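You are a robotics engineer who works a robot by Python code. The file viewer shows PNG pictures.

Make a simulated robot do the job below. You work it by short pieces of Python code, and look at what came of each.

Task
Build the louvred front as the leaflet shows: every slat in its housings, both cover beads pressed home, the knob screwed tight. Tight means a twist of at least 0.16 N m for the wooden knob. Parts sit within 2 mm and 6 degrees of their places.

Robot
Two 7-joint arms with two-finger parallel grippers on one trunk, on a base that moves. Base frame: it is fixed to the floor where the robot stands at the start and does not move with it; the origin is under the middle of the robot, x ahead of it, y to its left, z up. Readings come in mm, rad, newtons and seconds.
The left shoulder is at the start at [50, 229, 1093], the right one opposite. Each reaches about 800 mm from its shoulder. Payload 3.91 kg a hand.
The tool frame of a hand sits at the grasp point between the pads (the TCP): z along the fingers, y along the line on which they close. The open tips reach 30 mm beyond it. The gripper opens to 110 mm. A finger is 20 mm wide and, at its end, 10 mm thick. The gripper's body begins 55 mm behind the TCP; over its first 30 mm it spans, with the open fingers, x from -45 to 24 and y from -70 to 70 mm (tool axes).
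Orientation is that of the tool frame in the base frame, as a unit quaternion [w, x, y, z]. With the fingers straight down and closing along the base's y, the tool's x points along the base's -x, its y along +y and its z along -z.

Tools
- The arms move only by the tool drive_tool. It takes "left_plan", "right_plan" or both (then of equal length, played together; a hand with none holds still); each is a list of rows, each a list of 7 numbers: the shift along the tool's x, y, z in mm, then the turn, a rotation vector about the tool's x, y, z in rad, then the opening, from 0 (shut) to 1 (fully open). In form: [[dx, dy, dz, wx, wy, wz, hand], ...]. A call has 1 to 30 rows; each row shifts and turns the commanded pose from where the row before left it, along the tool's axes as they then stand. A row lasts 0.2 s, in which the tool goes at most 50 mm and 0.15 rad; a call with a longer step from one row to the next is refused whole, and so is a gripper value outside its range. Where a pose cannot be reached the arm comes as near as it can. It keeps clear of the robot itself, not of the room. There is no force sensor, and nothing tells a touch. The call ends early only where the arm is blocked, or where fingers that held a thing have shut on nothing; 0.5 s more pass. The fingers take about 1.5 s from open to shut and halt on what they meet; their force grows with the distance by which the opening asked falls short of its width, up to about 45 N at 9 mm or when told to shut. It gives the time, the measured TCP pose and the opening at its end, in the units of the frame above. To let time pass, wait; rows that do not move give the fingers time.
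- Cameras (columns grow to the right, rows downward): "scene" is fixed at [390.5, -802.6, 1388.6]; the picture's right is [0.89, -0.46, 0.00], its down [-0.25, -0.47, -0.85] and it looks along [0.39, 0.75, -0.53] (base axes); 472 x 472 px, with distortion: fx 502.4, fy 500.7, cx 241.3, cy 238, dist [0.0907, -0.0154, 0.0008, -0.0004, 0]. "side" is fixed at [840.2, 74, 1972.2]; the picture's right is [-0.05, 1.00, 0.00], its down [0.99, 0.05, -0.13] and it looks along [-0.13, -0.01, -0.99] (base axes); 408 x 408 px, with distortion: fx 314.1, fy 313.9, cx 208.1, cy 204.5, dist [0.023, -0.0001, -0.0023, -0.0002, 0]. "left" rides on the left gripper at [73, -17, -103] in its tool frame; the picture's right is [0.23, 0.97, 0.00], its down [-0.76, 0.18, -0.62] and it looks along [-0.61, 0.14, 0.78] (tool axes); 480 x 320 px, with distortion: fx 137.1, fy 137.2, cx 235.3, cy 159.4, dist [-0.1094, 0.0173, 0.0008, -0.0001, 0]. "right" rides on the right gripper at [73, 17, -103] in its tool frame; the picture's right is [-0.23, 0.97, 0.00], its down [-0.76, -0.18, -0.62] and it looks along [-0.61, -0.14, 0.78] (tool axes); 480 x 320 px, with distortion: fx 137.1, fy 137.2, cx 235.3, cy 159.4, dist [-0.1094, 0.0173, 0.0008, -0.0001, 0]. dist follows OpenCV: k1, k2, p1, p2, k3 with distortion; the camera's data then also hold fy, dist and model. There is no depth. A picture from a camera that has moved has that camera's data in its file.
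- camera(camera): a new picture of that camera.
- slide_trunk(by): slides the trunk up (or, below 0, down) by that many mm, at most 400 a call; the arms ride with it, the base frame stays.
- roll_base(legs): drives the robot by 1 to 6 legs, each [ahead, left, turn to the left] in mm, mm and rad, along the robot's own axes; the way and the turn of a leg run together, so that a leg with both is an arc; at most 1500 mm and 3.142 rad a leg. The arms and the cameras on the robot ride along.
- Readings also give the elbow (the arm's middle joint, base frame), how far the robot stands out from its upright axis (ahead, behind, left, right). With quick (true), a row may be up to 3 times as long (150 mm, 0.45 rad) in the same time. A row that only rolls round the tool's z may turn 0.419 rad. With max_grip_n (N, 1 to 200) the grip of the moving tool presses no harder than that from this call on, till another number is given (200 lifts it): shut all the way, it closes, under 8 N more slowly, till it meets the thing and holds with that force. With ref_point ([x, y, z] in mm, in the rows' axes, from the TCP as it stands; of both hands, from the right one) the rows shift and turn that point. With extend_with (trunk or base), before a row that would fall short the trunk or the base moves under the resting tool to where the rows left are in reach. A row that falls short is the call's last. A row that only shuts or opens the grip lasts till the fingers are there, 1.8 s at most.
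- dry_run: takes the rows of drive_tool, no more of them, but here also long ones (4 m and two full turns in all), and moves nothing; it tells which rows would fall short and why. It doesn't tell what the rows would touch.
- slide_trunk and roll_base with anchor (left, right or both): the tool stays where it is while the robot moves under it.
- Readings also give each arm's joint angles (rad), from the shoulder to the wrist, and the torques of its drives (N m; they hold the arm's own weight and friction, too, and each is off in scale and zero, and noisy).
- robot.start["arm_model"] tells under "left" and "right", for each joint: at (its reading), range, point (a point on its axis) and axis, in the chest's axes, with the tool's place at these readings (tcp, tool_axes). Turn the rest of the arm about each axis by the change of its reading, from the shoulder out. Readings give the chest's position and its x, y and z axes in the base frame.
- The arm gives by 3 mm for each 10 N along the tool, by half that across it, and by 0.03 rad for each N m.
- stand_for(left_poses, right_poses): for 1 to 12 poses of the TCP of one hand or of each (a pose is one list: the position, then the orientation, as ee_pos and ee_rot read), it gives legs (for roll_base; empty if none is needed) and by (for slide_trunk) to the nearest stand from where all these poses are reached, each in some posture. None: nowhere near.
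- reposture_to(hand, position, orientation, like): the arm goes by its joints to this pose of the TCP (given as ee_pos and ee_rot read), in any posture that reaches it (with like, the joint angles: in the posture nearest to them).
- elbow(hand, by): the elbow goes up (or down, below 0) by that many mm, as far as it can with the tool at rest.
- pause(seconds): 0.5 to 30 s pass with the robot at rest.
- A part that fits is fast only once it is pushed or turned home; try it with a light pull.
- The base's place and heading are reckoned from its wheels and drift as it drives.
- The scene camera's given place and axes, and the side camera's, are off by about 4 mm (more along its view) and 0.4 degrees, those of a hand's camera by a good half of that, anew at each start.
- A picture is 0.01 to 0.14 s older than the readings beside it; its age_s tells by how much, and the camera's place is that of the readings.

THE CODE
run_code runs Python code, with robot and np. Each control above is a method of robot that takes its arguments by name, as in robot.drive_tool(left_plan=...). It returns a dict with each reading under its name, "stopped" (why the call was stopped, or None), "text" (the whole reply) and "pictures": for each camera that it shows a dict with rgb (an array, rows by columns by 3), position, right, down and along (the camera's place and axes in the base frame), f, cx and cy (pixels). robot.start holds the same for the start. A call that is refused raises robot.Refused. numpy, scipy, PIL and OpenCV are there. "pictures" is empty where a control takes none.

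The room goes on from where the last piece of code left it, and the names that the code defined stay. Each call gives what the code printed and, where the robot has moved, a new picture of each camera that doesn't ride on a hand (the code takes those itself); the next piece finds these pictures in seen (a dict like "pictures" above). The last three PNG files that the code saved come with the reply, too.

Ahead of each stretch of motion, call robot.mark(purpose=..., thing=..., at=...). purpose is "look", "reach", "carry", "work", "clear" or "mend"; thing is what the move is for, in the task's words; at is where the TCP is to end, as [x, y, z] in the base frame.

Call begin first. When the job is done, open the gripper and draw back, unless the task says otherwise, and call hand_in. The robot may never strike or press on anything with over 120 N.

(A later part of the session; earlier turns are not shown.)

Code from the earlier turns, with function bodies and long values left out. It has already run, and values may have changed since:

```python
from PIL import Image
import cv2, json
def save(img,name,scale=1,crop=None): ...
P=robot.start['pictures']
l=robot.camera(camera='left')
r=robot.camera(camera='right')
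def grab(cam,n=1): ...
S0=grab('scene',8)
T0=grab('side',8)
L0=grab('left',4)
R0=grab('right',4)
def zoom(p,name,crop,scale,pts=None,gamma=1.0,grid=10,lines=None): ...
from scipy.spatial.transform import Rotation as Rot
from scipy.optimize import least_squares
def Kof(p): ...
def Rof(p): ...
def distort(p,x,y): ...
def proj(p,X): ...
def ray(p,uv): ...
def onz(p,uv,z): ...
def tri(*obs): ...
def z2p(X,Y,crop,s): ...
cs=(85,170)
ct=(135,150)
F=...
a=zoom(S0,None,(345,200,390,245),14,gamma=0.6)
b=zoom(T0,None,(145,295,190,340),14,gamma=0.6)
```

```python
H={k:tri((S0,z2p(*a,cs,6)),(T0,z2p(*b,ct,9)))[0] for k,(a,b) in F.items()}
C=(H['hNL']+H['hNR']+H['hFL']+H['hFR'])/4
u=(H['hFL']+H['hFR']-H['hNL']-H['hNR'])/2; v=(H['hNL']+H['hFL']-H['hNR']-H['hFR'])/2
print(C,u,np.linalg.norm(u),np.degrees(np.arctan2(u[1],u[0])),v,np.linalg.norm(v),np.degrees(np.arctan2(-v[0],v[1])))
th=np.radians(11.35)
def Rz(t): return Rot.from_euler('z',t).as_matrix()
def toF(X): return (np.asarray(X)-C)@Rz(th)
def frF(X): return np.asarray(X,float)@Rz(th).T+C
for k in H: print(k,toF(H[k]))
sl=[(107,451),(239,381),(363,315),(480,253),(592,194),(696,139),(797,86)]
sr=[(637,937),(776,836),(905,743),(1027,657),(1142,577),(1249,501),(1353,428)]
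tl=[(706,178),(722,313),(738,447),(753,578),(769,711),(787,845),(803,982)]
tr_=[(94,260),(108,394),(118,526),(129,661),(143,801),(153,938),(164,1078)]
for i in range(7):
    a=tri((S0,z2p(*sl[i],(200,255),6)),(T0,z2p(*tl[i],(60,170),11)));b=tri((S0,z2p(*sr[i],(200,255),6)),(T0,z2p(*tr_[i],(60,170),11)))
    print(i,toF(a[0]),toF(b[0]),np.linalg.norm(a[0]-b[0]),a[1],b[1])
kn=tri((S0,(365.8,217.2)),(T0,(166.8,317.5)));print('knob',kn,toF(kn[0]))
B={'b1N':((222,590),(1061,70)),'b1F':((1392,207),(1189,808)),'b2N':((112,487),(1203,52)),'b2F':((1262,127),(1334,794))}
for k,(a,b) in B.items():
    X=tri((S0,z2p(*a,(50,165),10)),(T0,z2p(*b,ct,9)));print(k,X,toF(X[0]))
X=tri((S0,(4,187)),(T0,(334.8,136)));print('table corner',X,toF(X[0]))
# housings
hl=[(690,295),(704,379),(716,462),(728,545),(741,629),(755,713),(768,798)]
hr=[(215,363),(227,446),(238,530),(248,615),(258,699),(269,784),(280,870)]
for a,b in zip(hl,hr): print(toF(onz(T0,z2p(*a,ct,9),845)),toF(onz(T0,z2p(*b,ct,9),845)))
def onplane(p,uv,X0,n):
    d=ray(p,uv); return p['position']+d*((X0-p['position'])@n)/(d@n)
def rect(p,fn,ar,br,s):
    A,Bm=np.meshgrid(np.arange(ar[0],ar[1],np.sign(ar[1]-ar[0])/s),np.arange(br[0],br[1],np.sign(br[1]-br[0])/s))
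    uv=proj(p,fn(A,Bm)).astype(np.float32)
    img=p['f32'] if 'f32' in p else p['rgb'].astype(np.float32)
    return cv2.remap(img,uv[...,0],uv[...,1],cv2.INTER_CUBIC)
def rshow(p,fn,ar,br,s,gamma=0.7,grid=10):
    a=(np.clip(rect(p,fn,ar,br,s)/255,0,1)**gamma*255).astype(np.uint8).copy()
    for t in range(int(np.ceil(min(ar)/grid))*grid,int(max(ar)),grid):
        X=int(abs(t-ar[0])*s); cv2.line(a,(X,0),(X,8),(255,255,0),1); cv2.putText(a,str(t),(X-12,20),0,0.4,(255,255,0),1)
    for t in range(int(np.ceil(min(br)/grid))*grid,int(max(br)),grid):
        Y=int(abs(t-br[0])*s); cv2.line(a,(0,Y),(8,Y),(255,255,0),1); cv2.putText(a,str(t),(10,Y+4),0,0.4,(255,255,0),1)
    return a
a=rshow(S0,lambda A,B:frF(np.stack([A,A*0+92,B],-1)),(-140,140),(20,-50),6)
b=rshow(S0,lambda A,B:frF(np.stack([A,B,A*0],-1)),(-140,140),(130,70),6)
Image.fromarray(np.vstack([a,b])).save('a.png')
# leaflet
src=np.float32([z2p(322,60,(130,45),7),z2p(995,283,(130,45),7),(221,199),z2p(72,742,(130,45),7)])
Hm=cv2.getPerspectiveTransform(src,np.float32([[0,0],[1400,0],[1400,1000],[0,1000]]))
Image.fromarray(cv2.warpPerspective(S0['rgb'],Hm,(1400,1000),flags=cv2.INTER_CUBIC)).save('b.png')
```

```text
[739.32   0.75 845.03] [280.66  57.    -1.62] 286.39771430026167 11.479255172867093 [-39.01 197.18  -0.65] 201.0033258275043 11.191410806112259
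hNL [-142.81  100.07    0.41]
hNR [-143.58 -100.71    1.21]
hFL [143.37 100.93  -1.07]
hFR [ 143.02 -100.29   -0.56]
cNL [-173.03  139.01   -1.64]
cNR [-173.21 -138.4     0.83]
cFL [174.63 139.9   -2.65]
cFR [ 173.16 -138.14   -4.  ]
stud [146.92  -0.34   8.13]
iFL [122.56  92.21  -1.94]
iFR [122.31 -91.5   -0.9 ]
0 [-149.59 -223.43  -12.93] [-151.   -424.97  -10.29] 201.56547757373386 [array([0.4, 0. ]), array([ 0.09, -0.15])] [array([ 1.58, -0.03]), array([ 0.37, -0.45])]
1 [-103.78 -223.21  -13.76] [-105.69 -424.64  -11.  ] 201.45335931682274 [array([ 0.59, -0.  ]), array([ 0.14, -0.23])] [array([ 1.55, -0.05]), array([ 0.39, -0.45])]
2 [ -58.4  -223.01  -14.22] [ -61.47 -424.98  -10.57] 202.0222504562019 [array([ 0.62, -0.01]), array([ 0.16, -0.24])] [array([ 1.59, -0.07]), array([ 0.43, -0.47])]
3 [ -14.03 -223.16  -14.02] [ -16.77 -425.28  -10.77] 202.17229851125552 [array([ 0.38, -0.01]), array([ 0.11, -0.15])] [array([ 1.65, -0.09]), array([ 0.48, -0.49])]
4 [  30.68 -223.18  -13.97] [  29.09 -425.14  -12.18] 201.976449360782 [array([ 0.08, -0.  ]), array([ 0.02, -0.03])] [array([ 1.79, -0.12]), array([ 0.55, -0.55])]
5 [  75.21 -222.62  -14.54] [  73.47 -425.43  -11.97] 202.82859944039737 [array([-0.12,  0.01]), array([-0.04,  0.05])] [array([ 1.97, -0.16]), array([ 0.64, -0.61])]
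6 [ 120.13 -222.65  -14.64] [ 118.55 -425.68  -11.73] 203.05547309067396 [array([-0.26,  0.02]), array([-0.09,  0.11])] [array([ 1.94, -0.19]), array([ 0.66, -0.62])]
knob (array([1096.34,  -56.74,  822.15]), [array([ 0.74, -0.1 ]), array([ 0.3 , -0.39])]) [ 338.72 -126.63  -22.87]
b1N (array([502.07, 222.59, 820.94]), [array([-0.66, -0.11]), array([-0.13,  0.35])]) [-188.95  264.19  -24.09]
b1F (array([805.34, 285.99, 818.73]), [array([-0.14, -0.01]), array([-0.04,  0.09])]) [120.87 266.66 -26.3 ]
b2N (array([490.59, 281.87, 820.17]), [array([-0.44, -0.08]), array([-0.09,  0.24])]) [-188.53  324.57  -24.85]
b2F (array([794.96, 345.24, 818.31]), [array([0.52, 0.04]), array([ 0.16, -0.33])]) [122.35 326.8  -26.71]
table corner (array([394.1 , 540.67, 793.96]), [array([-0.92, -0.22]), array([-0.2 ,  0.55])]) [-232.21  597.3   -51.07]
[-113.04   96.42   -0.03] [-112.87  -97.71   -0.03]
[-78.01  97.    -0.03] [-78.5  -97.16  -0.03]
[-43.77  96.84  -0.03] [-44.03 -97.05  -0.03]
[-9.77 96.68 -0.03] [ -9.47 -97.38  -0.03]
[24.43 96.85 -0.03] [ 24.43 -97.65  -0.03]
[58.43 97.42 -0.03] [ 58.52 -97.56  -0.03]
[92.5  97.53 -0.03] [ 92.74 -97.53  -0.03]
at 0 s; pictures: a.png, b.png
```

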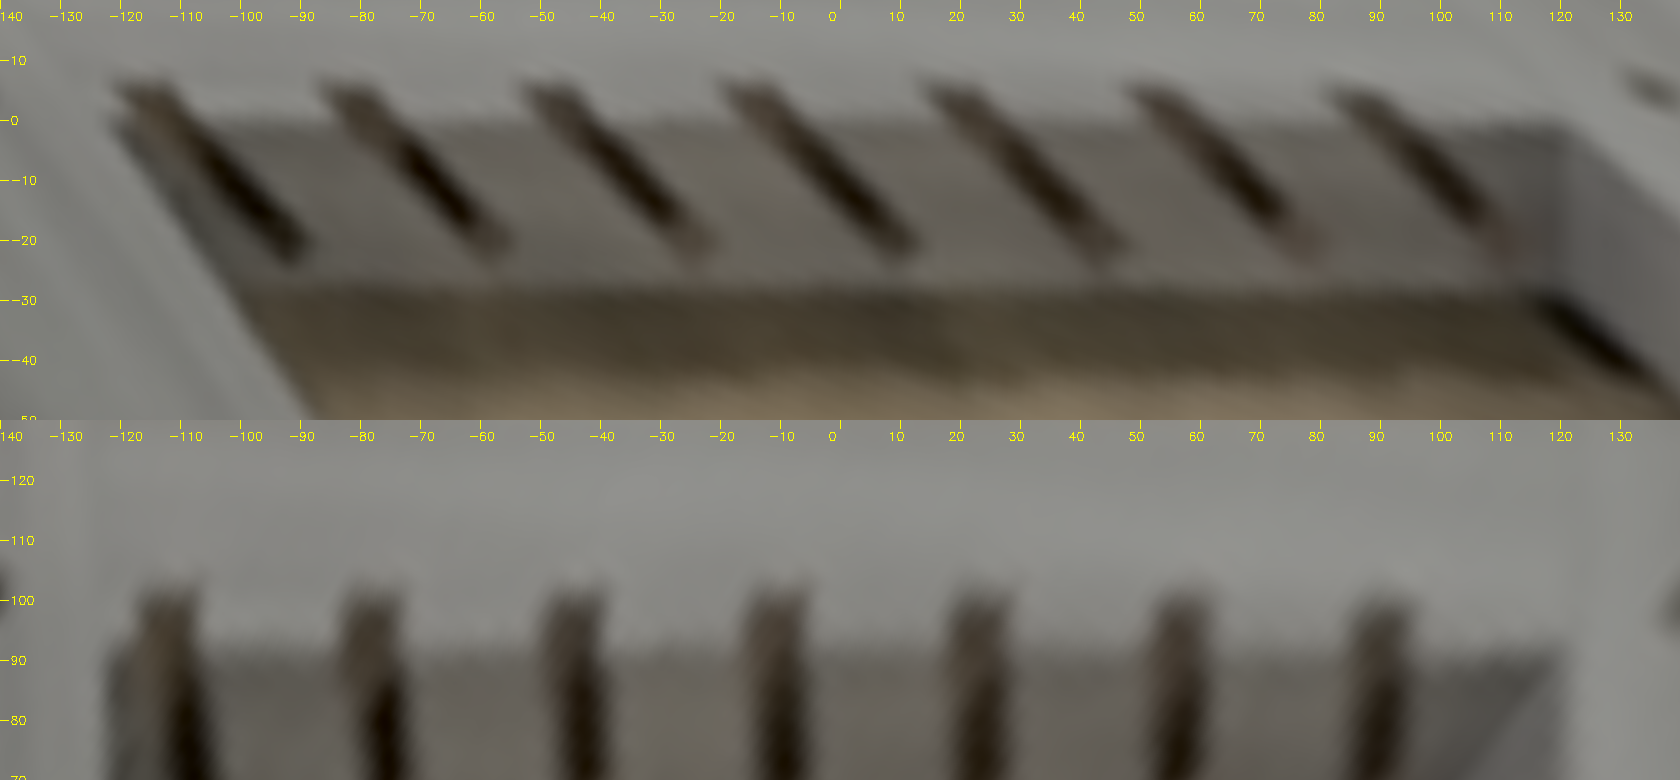

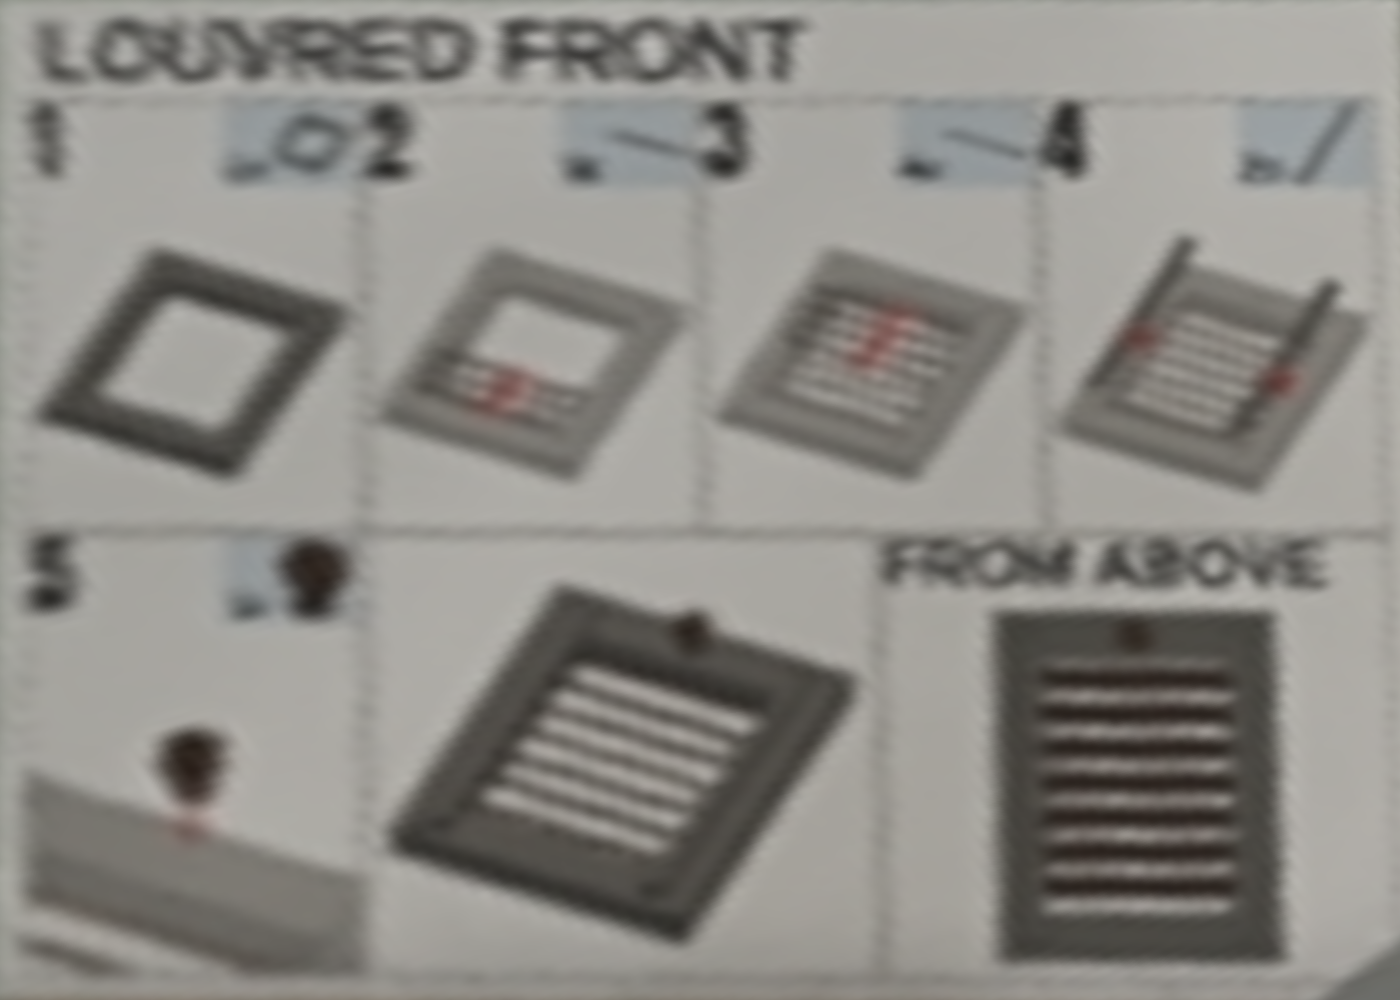

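```python
AM=robot.start['arm_model']
def fk(h,q,full=False):
    m=AM[h]; R=np.eye(3); t=np.zeros(3); pts=[]
    for i in range(7):
        p=np.array(m['point'][i]); a=np.array(m['axis'][i]); a=a/np.linalg.norm(a)
        pts.append(R@p+t)
        Ri=Rot.from_rotvec(a*(q[i]-m['at'][i])).as_matrix()
        t=R@(p-Ri@p)+t; R=R@Ri
    TA=np.array(m['tool_axes']).T
    if full: return R@np.array(m['tcp'])+t,R@TA,np.array(pts)
    return R@np.array(m['tcp'])+t,R@TA
pts=fk('right',AM['right']['at'],True)[2]
print(np.linalg.norm(pts[3]-pts[1]),np.linalg.norm(pts[5]-pts[3]))
def q2R(q): return Rot.from_quat([q[1],q[2],q[3],q[0]]).as_matrix()
def R2q(R):
    q=Rot.from_matrix(R).as_quat(); return [q[3],q[0],q[1],q[2]]
def Rslat(deg):  # tool z descends at deg below horizontal along +xF, tool x=+yF
    a=np.radians(deg); z=np.array([np.cos(a),0,-np.sin(a)]); x=np.array([0,1.,0]); return np.array([x,np.cross(z,x),z]).T
def pose(XF,RF): return list(map(float,frF(XF)))+list(map(float,R2q(Rz(th)@RF)))
Rd=np.diag([-1.,1,-1])
rp=[pose([-150,-324,10],Rslat(90)),pose([120,-324,10],Rslat(90)),pose([120,-324,70],Rslat(90)),pose([-150,0,40],Rslat(45)),pose([80,0,15],Rslat(45))]
print(robot.stand_for(right_poses=rp)['text'])
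print(robot.stand_for(right_poses=[pose([339,-127,-10],Rd),pose([147,0,40],Rd)])['text'])
print(robot.stand_for(left_poses=[pose([-33,325,0],Rd),pose([0,-100,30],Rd),pose([143,-100,30],Rd)])['text'])
zoom(T0,'a.png',(0,0,408,170),4,gamma=0.6)
zoom(S0,'b.png',(0,0,120,145),8,gamma=0.6)
zoom(R0,'c.png',(100,0,400,220),5,gamma=0.6)
print(toF([0,0,0]),toF(S0['position']))
```

```text
310.6102702745033 300.731674420903
legs: [[300.0, -150.0, 0.0], [0.0, 0.0, 0.524]]
by: 100.0
legs: [[375.0, -225.0, 0.0], [0.0, 0.0, 1.571]]
by: -200.0
legs: [[375.0, -225.0, 0.0]]
by: 0.0
[-725.01  144.76 -845.03] [-500.1  -719.    543.57]
at 0 s; pictures: scene, side, a.png, b.png, c.png
```

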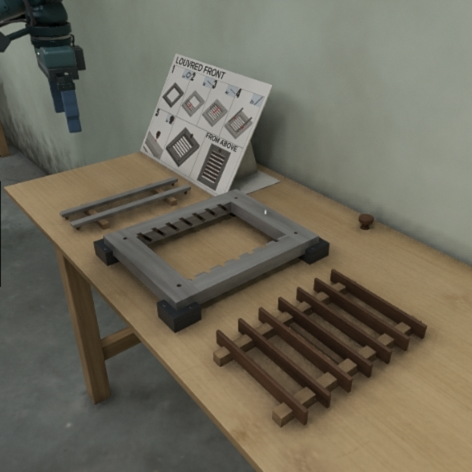

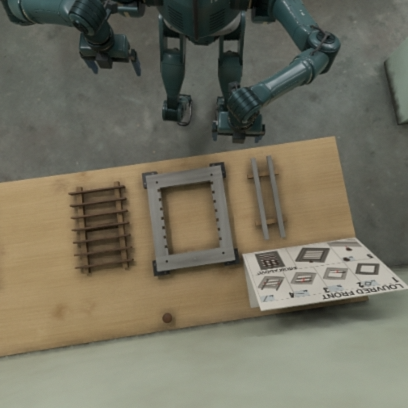

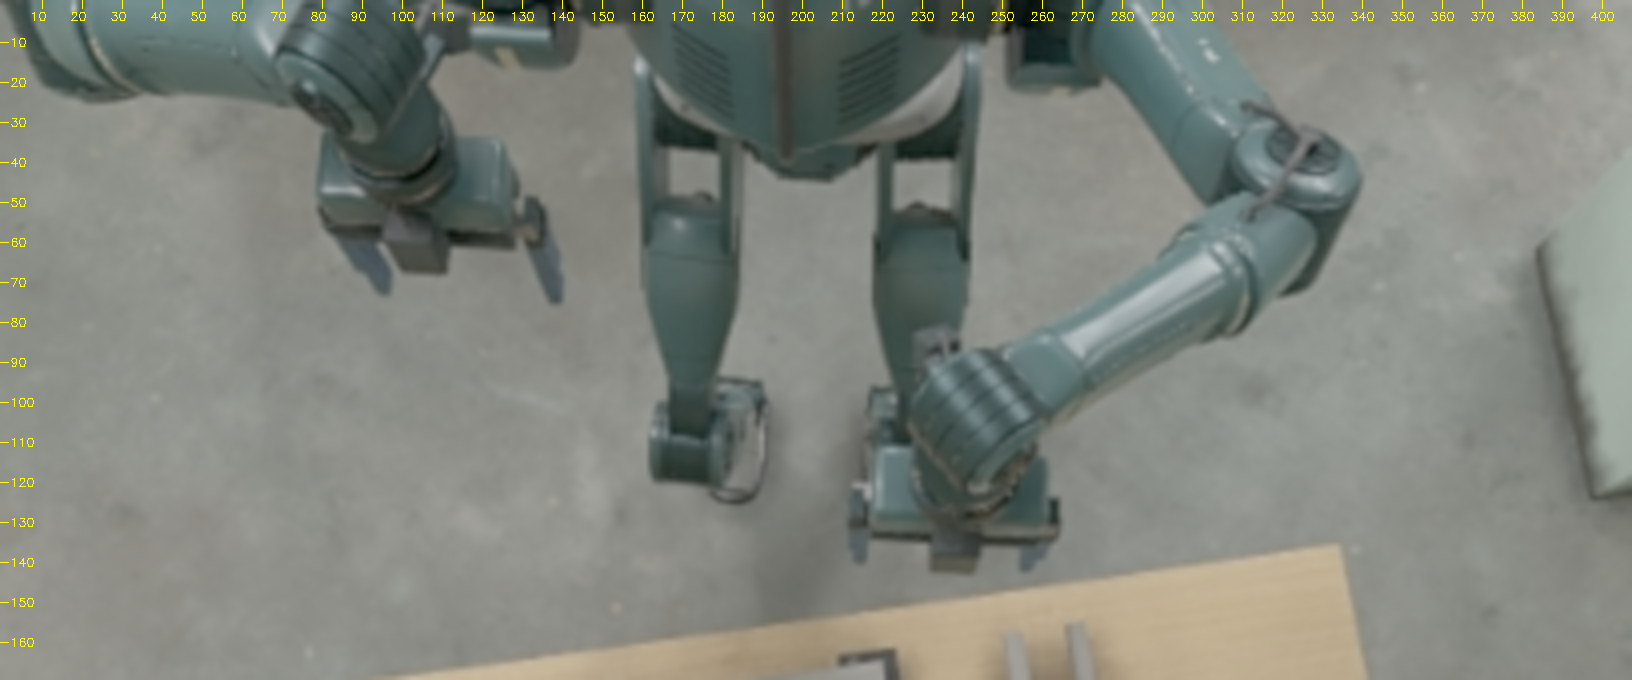

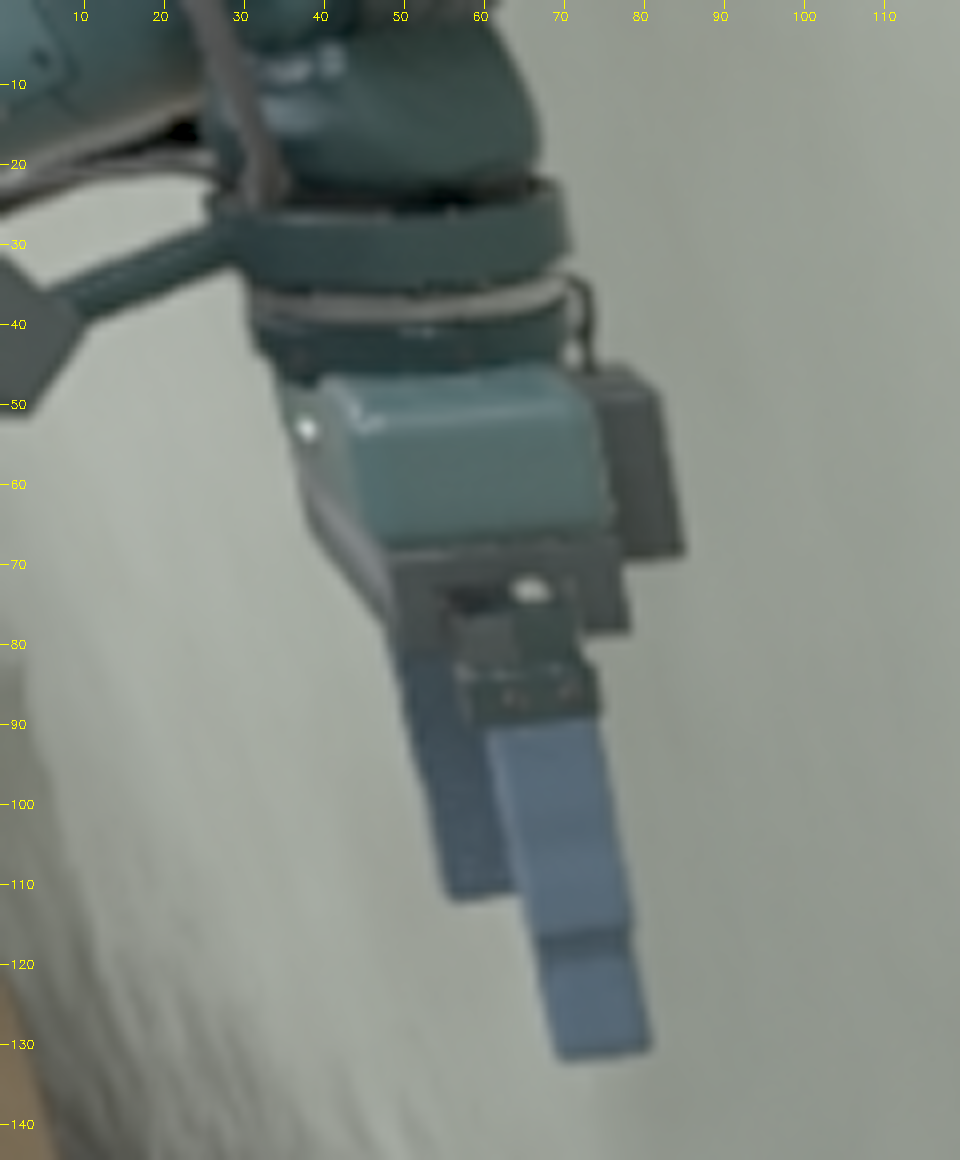

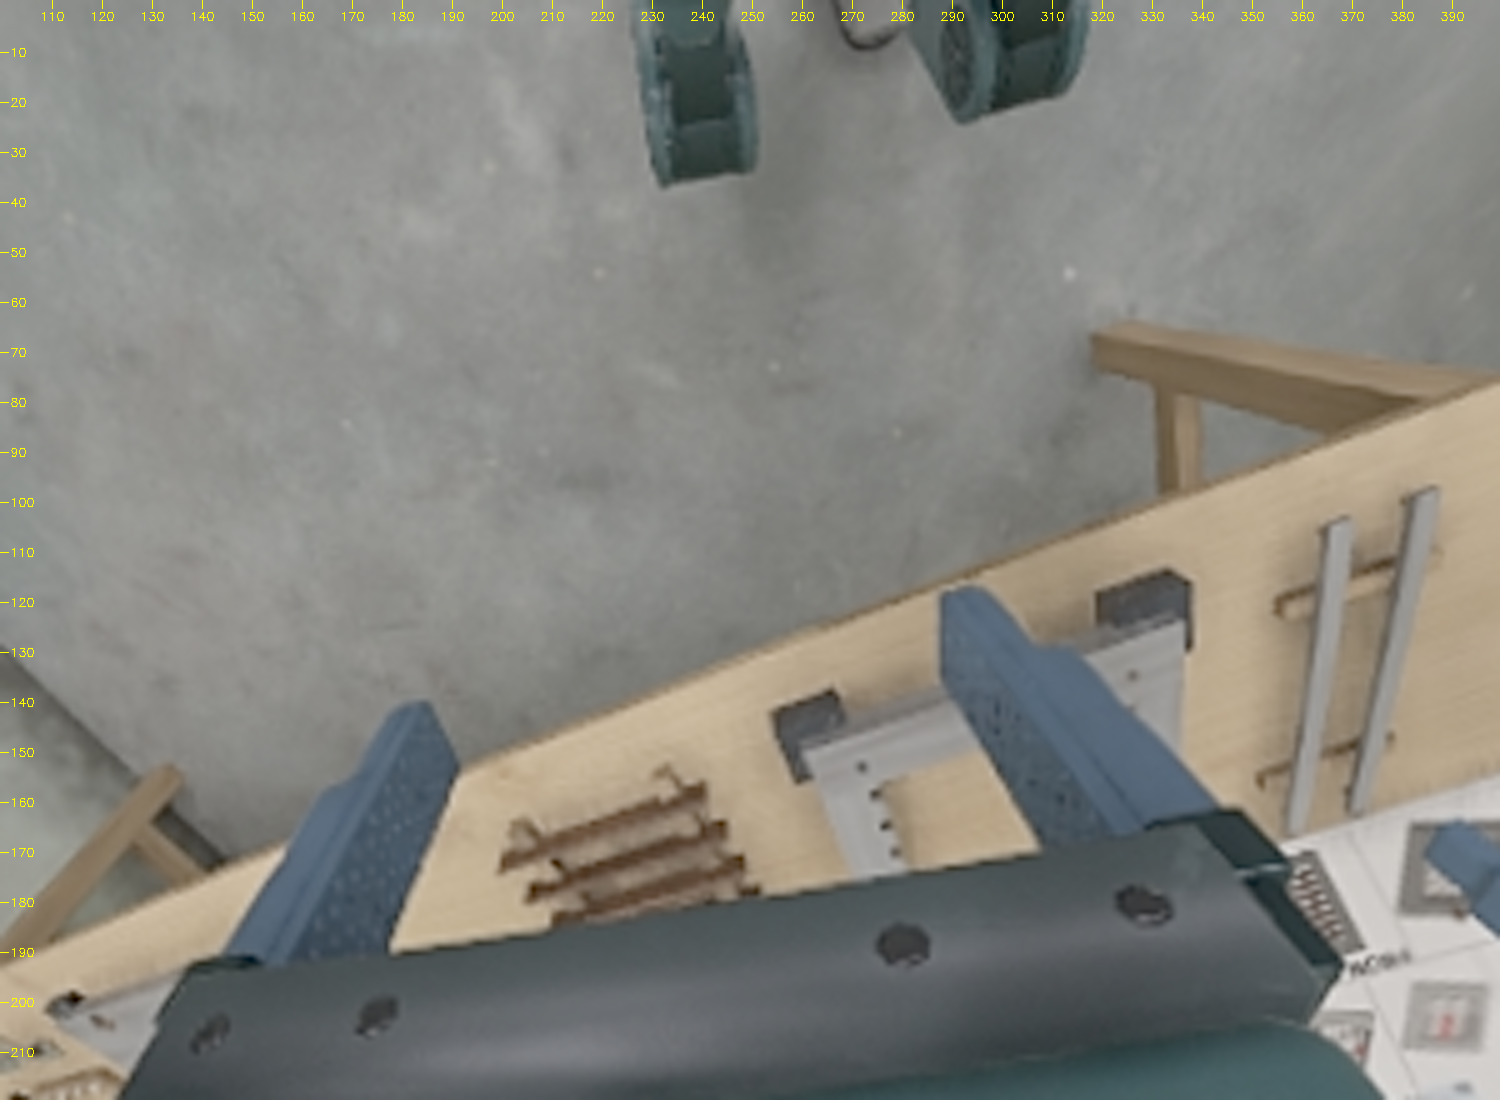

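```python
st=robot.start
def toolcam(p,pos,R):
    q=dict(p); q['position']=R.T@(p['position']-np.array(pos))
    for k in('right','down','along'): q[k]=R.T@p[k]
    return q
Rt=toolcam(R0,st['right_ee_pos'],q2R(st['right_ee_rot'])); Lt=toolcam(L0,st['left_ee_pos'],q2R(st['left_ee_rot']))
print(Rt['position'],Lt['position'],R0['position'],L0['position'])
with np.printoptions(precision=4): print(Rof(Rt).T,Rof(Lt).T, st['right_ee_rot'],st['left_ee_rot'])
a=rshow(Rt,lambda A,B:np.stack([A*0+10,A,B],-1),(-85,85),(-50,45),8)
Image.fromarray(a).save('a.png')
a=rshow(Lt,lambda A,B:np.stack([A*0+10,A,B],-1),(-85,85),(-50,45),8)
Image.fromarray(a).save('b.png')
lp=np.array(st['left_ee_pos']);lR=q2R(st['left_ee_rot'])
a=rshow(S0,lambda A,B:np.stack([A,A*0-64,B],-1)@lR.T+lp,(60,-60),(-130,45),6)
Image.fromarray(a).save('c.png')
for z in (700,800,900,1000,1100): print(z,onz(T0,(200,45),z),onz(T0,(198,35),z))
print(tri((T0,(170,120)),(R0,(241,35))))
```

```text
[  74.2   16.8 -102.2] [  72.8  -16.3 -103.2] [ 286.8 -190.8 1263.2] [ 448.9  120.7 1213.2]
[[-0.2274  0.9738 -0.0001]
 [-0.7618 -0.1779 -0.6228]
 [-0.6065 -0.1416  0.7823]] [[ 0.2273  0.9738 -0.0003]
 [-0.7612  0.1775 -0.6237]
 [-0.6074  0.142   0.7816]] [0.0, 0.0, 1.0, 0.0] [0.0, 0.0, 1.0, 0.0]
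700 [-22.48  -7.46 700.  ] [-68.25 -18.76 700.  ]
800 [ 45.33  -1.06 800.  ] [  3.16 -11.47 800.  ]
900 [113.14   5.35 900.  ] [ 74.56  -4.17 900.  ]
1000 [ 180.95   11.75 1000.  ] [ 145.97    3.12 1000.  ]
1100 [ 248.76   18.15 1100.  ] [ 217.38   10.41 1100.  ]
(array([ 204.29, -149.12,  423.51]), [array([ 1.39, -0.88]), array([-1.2 ,  1.51])])
at 0 s; pictures: a.png, b.png, c.png
```

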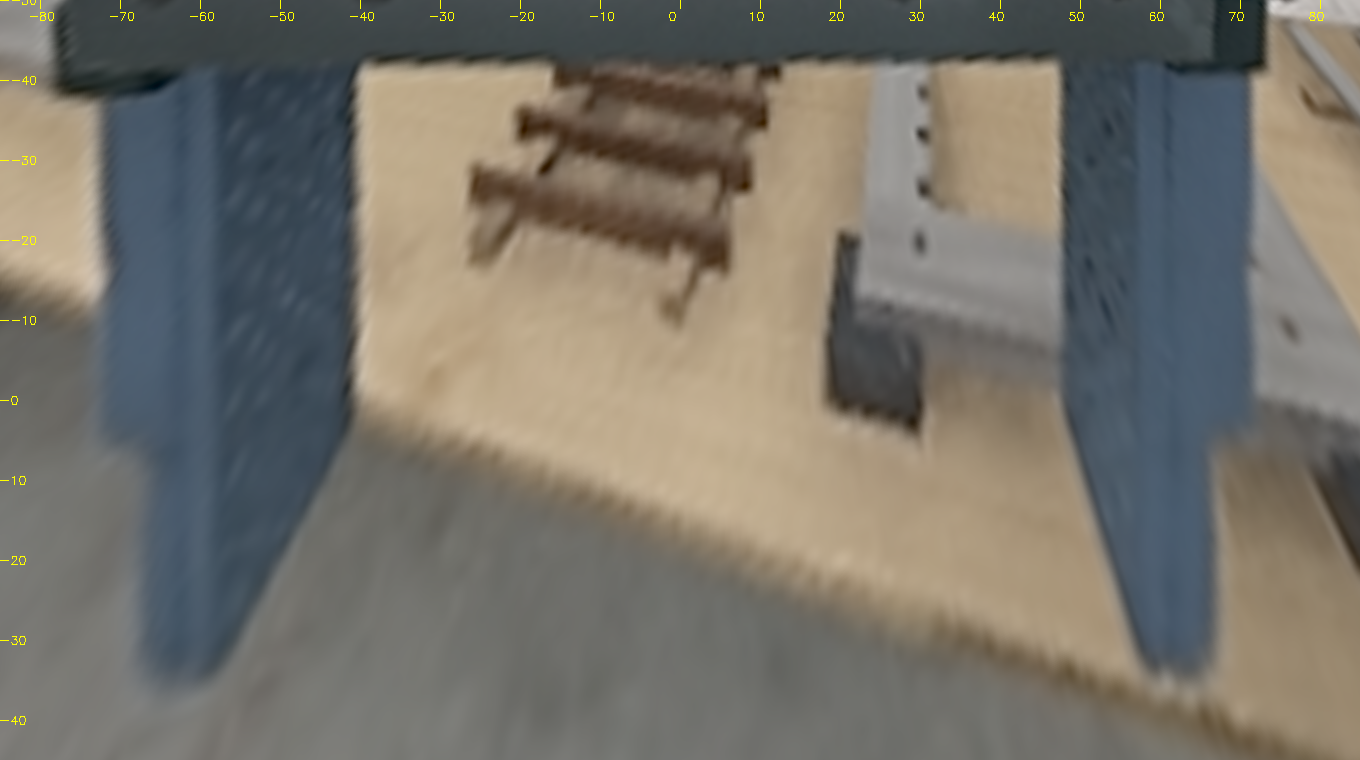

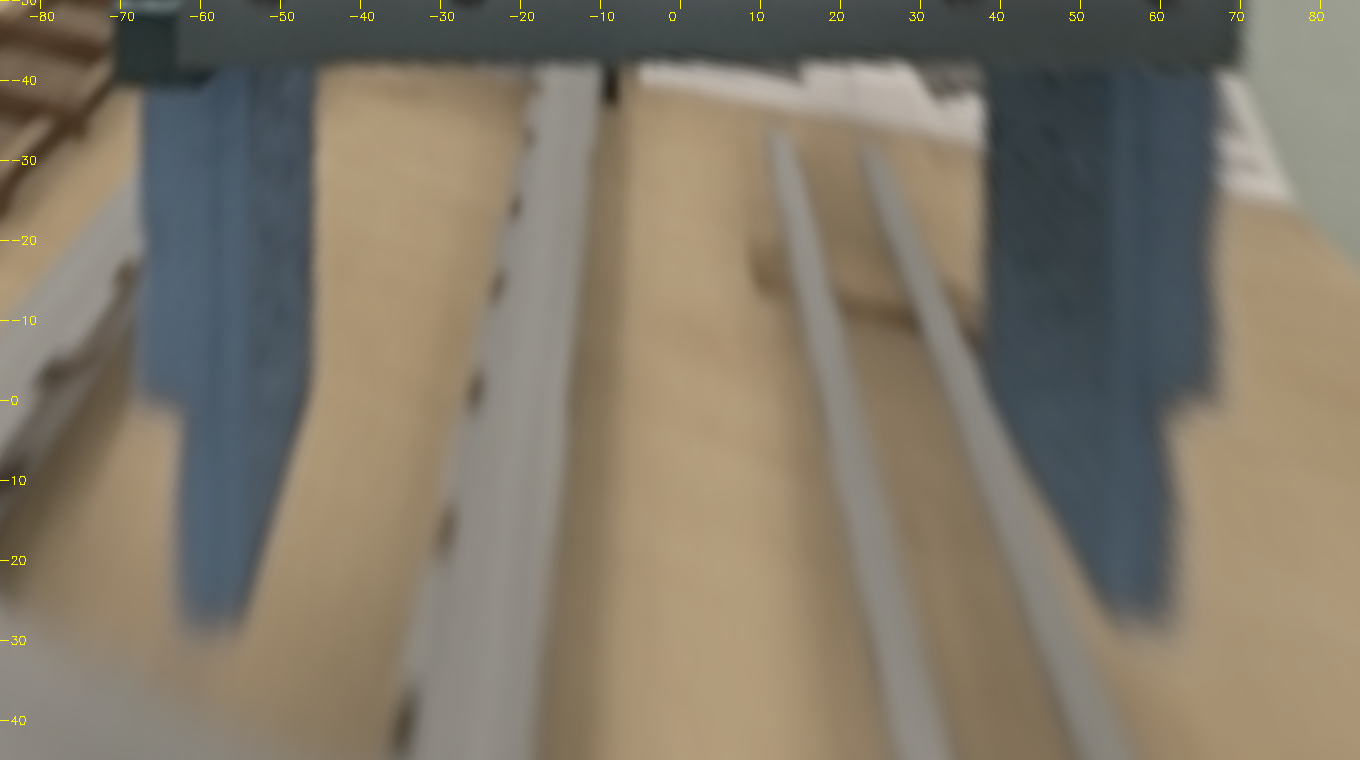

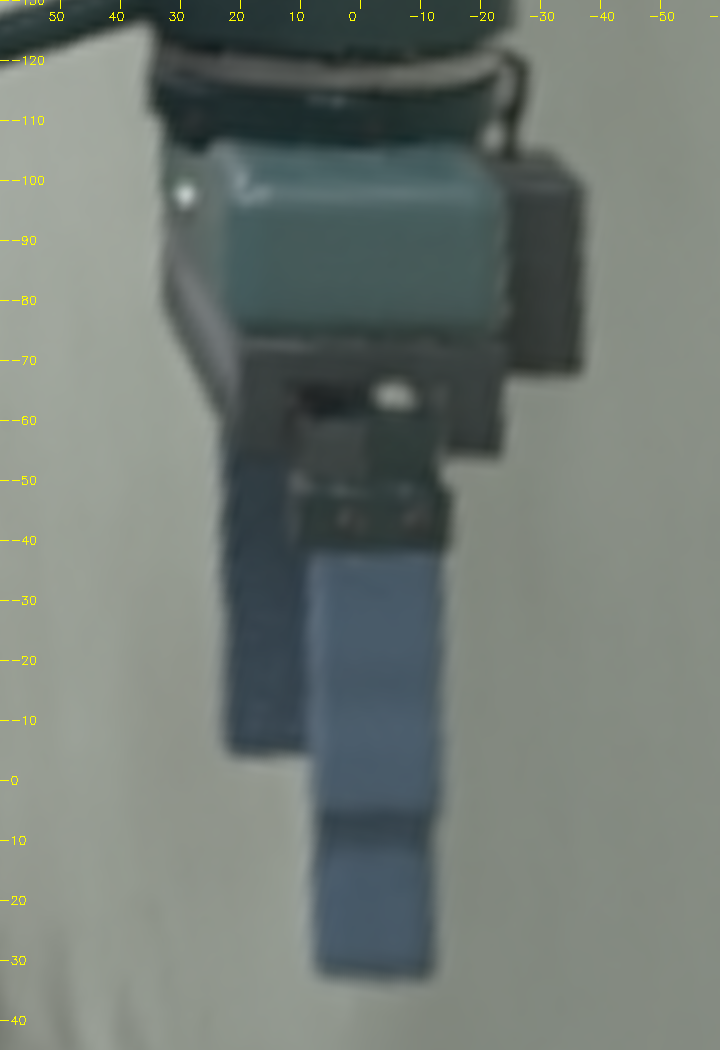

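```python
def rows_from(p0,R0_,wps):
    rows=[];p=np.array(p0,float);R=R0_
    for (p1,R1,g) in wps:
        rows.append([float(x) for x in list(R.T@(p1-p))+list(Rot.from_matrix(R.T@R1).as_rotvec())+[g]]);p=np.array(p1,float);R=R1
    return rows
def emu(h,base,seq,tz=0):
    bx,by,bh=base; Rb=Rz(np.radians(bh))
    w=[(Rb.T@(np.array(X,float)-[bx,by,0])+[0,0,845-tz],Rb.T@R,0.2) for X,R in seq]
    rows=rows_from(st[h+'_ee_pos'],q2R(st[h+'_ee_rot']),w)
    return robot.dry_run(**{h+'_plan':rows})
seq=[([-150,-324,70],Rslat(90)),([-150,-324,10],Rslat(90)),([-150,-324,90],Rslat(90)),([-160,0,60],Rslat(45)),([-140,0,28],Rslat(45)),([-160,0,60],Rslat(45)),([120,-324,70],Rslat(90)),([120,-324,10],Rslat(90)),([120,-324,80],Rslat(90)),([40,0,60],Rslat(45)),([85,0,10],Rslat(45))]
for base in [(-480,0,0),(-480,-60,0),(-500,-80,10),(-500,-80,20),(-520,-100,20),(-460,-60,0),(-440,-60,0),(-540,-100,25)]:
    r=emu('right',base,seq); print(base,r['text'])
print(r.keys())
```

```text
(-480, 0, 0) right hand would fall short: row 4, 5, 6 (row 4: joint 4 at its end (1 is at the shoulder); short by 214.0 mm and 0.524 rad; another posture of the arm reaches the last pose; with extend_with the robot looks for a place from which the rows are in reach)
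(-480, -60, 0) every row is in reach
(-500, -80, 10) right hand would fall short: row 4 (row 4: joint 4 at its end (1 is at the shoulder); short by 221.0 mm and 0.541 rad; another posture of the arm reaches the last pose; with extend_with the robot looks for a place from which the rows are in reach)
(-500, -80, 20) right hand would fall short: row 4, 5, 6, 7 (row 4: joint 4 at its end (1 is at the shoulder); short by 318.0 mm and 0.768 rad; another posture of the arm reaches the last pose; with extend_with the robot looks for a place from which the rows are in reach)
(-520, -100, 20) right hand would fall short: row 4, 5, 6 (row 4: joint 4 at its end (1 is at the shoulder); short by 280.0 mm and 0.681 rad; another posture of the arm reaches the last pose; with extend_with the robot looks for a place from which the rows are in reach)
(-460, -60, 0) right hand would fall short: row 4, 6 (row 4: joint 4 at its end (1 is at the shoulder); short by 244.0 mm and 0.593 rad; another posture of the arm reaches the last pose; with extend_with the robot looks for a place from which the rows are in reach)
(-440, -60, 0) right hand would fall short: row 4, 5, 6, 7 (row 4: joint 4 at its end (1 is at the shoulder); short by 295.0 mm and 0.716 rad; another posture of the arm reaches the last pose; with extend_with the robot looks for a place from which the rows are in reach)
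(-540, -100, 25) right hand would fall short: row 4, 5, 6 (row 4: joint 4 at its end (1 is at the shoulder); short by 274.0 mm and 0.663 rad; another posture of the arm reaches the last pose; with extend_with the robot looks for a place from which the rows are in reach)
dict_keys(['stopped', 'text', 'right hand would fall short', 'pictures'])
at 0 s; pictures: scene, side
```

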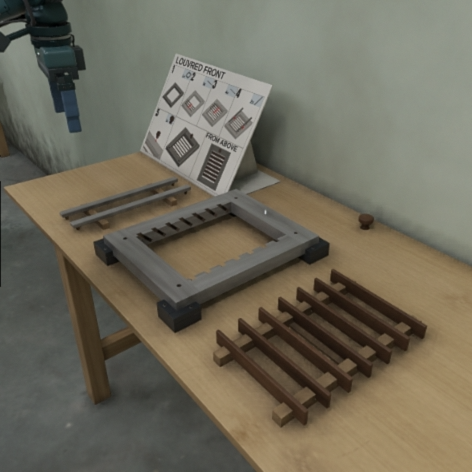

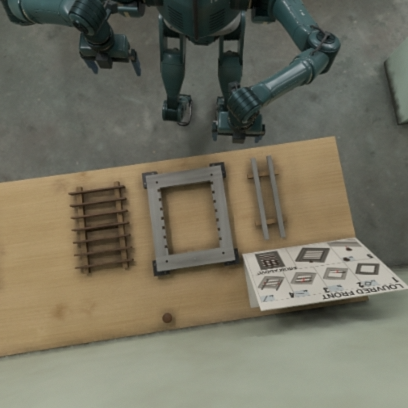

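```python
tgt=frF([-485,-70,0]); d=tgt[:2]
vv=Rz(-th/2)[:2,:2]@d/(np.sin(th/2)/(th/2))
endp=Rz(th)@np.array(st['right_ee_pos'])+[d[0],d[1],0]
robot.mark(purpose='reach',thing='slats in the rack',at=[float(x) for x in endp])
r=robot.roll_base(legs=[[float(vv[0]),float(vv[1]),float(th)]])
print(r['text']); st=r
S1=grab('scene',4); T1=grab('side',4); L1=grab('left',6); R1=grab('right',6)
print({k:v for k,v in R1.items() if k not in('rgb','f32')})
save(np.vstack([L1['rgb'],R1['rgb']]),'a.png',2.5)
```

```text
time: 2.4
left_ee_pos: [758.7, 81.4, 1110.6]
left_ee_rot: [0.0, -0.102, 0.995, -0.001]
left_width: 109.8
left_joint angles: [1.939, 0.421, -1.491, 1.22, -1.323, 1.899, -2.288]
left_joint torques: [22.0, 1.58, 6.16, -2.82, 0.1, -0.2, -0.01]
left_elbow: [519.7, 236.6, 1197.6]
right_ee_pos: [670.6, -289.5, 1161.1]
right_ee_rot: [0.0, -0.101, 0.995, -0.001]
right_width: 110.1
right_joint angles: [2.128, 0.834, -1.396, 1.826, -1.014, 2.011, -1.988]
right_joint torques: [9.18, -2.42, 4.14, -1.77, 0.02, -0.01, -0.06]
right_elbow: [595.7, -547.8, 1213.9]
trunk travel left (down, up): [-313.0, 190.0]
robot x, y, heading: [280.6, -158.4, 0.204]
stands out: [569.0, 295.0, 403.0, 511.0]
chest position: [275.3, -158.6, 1091.9]
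chest axes: [[0.9792, 0.2029, 0.0004], [-0.2029, 0.9792, -0.0001], [-0.0004, 0.0, 1.0]]
scene noise 1.082993054174949
side noise 1.123124981416326
left noise 1.423602224058619
right noise 2.0236175009635975
{'position': array([ 594.8, -287.8, 1263.5]), 'right': array([0.02, 1.  , 0.  ]), 'down': array([ 0.78, -0.02,  0.62]), 'along': array([ 0.62, -0.01, -0.78]), 'f': 137.1, 'cx': 235.3, 'cy': 159.4, 'fy': 137.2, 'dist': array([-0.11,  0.02,  0.  , -0.  ,  0.  ]), 'model': 'radial', 'age_s': 0.109}
at 2 s; pictures: scene, side, a.png
```

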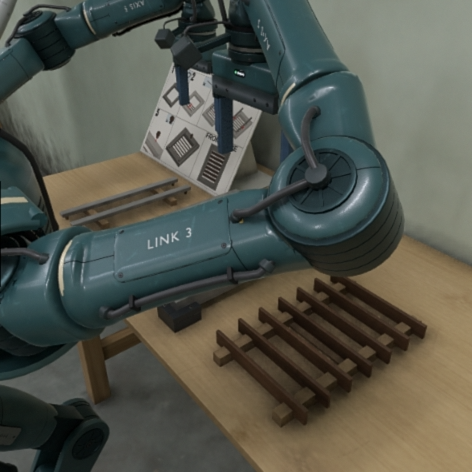

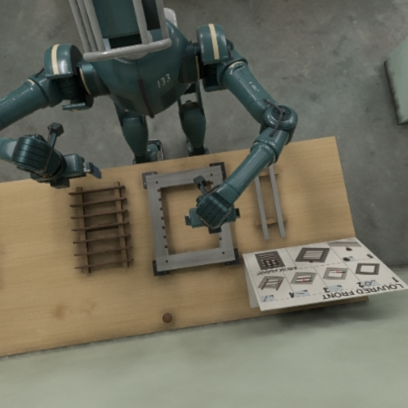

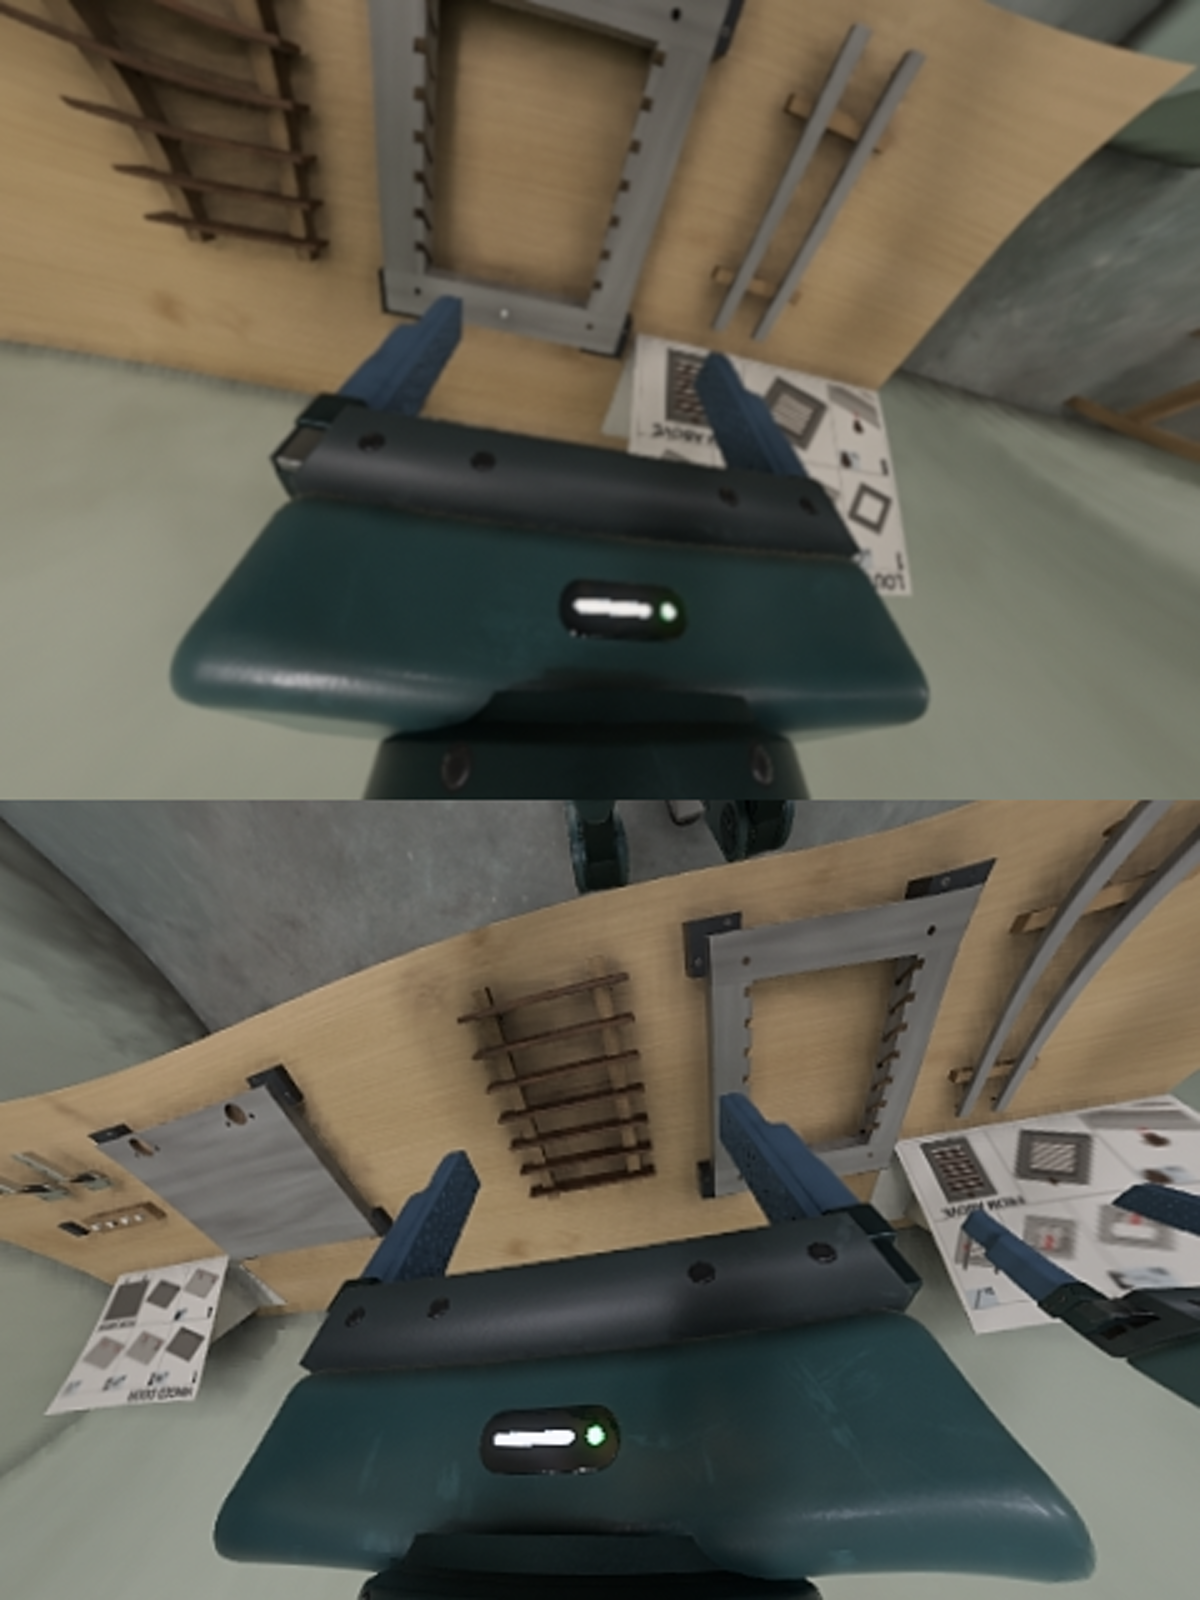

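```python
def inF(p):
    q=dict(p); q['position']=toF(p['position'])
    for k in('right','down','along'): q[k]=p[k]@Rz(th)
    return q
a=rshow(inF(R1),lambda A,B:np.stack([B,A,A*0],-1),(-480,400),(-220,220),1.8,grid=50)
b=rshow(inF(L1),lambda A,B:np.stack([B,A,A*0],-1),(-480,400),(-220,220),1.8,grid=50)
Image.fromarray(a).save('a.png');Image.fromarray(b).save('b.png')
for uv in [(747/2.5,(960-800)/2.5),(932/2.5,(930-800)/2.5),(872/2.5,(1156-800)/2.5)]: print(onz(inF(R1),np.array(uv)-0.3,0))
for uv in [(676/2.5,14/2.5),(417/2.5,291/2.5),(590/2.5,327/2.5)]: print(onz(inF(L1),np.array(uv)-0.3,0))
a=zoom(R1,None,(350,110,480,220),8,grid=0)[::-1,::-1]
Image.fromarray(a).save('c.png')
```

```text
[-151.56  -93.22    0.  ]
[-150.55  110.37    0.  ]
[140.29 113.06  -0.  ]
[-145.1  102.4    0. ]
[ 139.56 -100.15    0.  ]
[140.47 101.77   0.  ]
at 2 s; pictures: a.png, b.png, c.png
```

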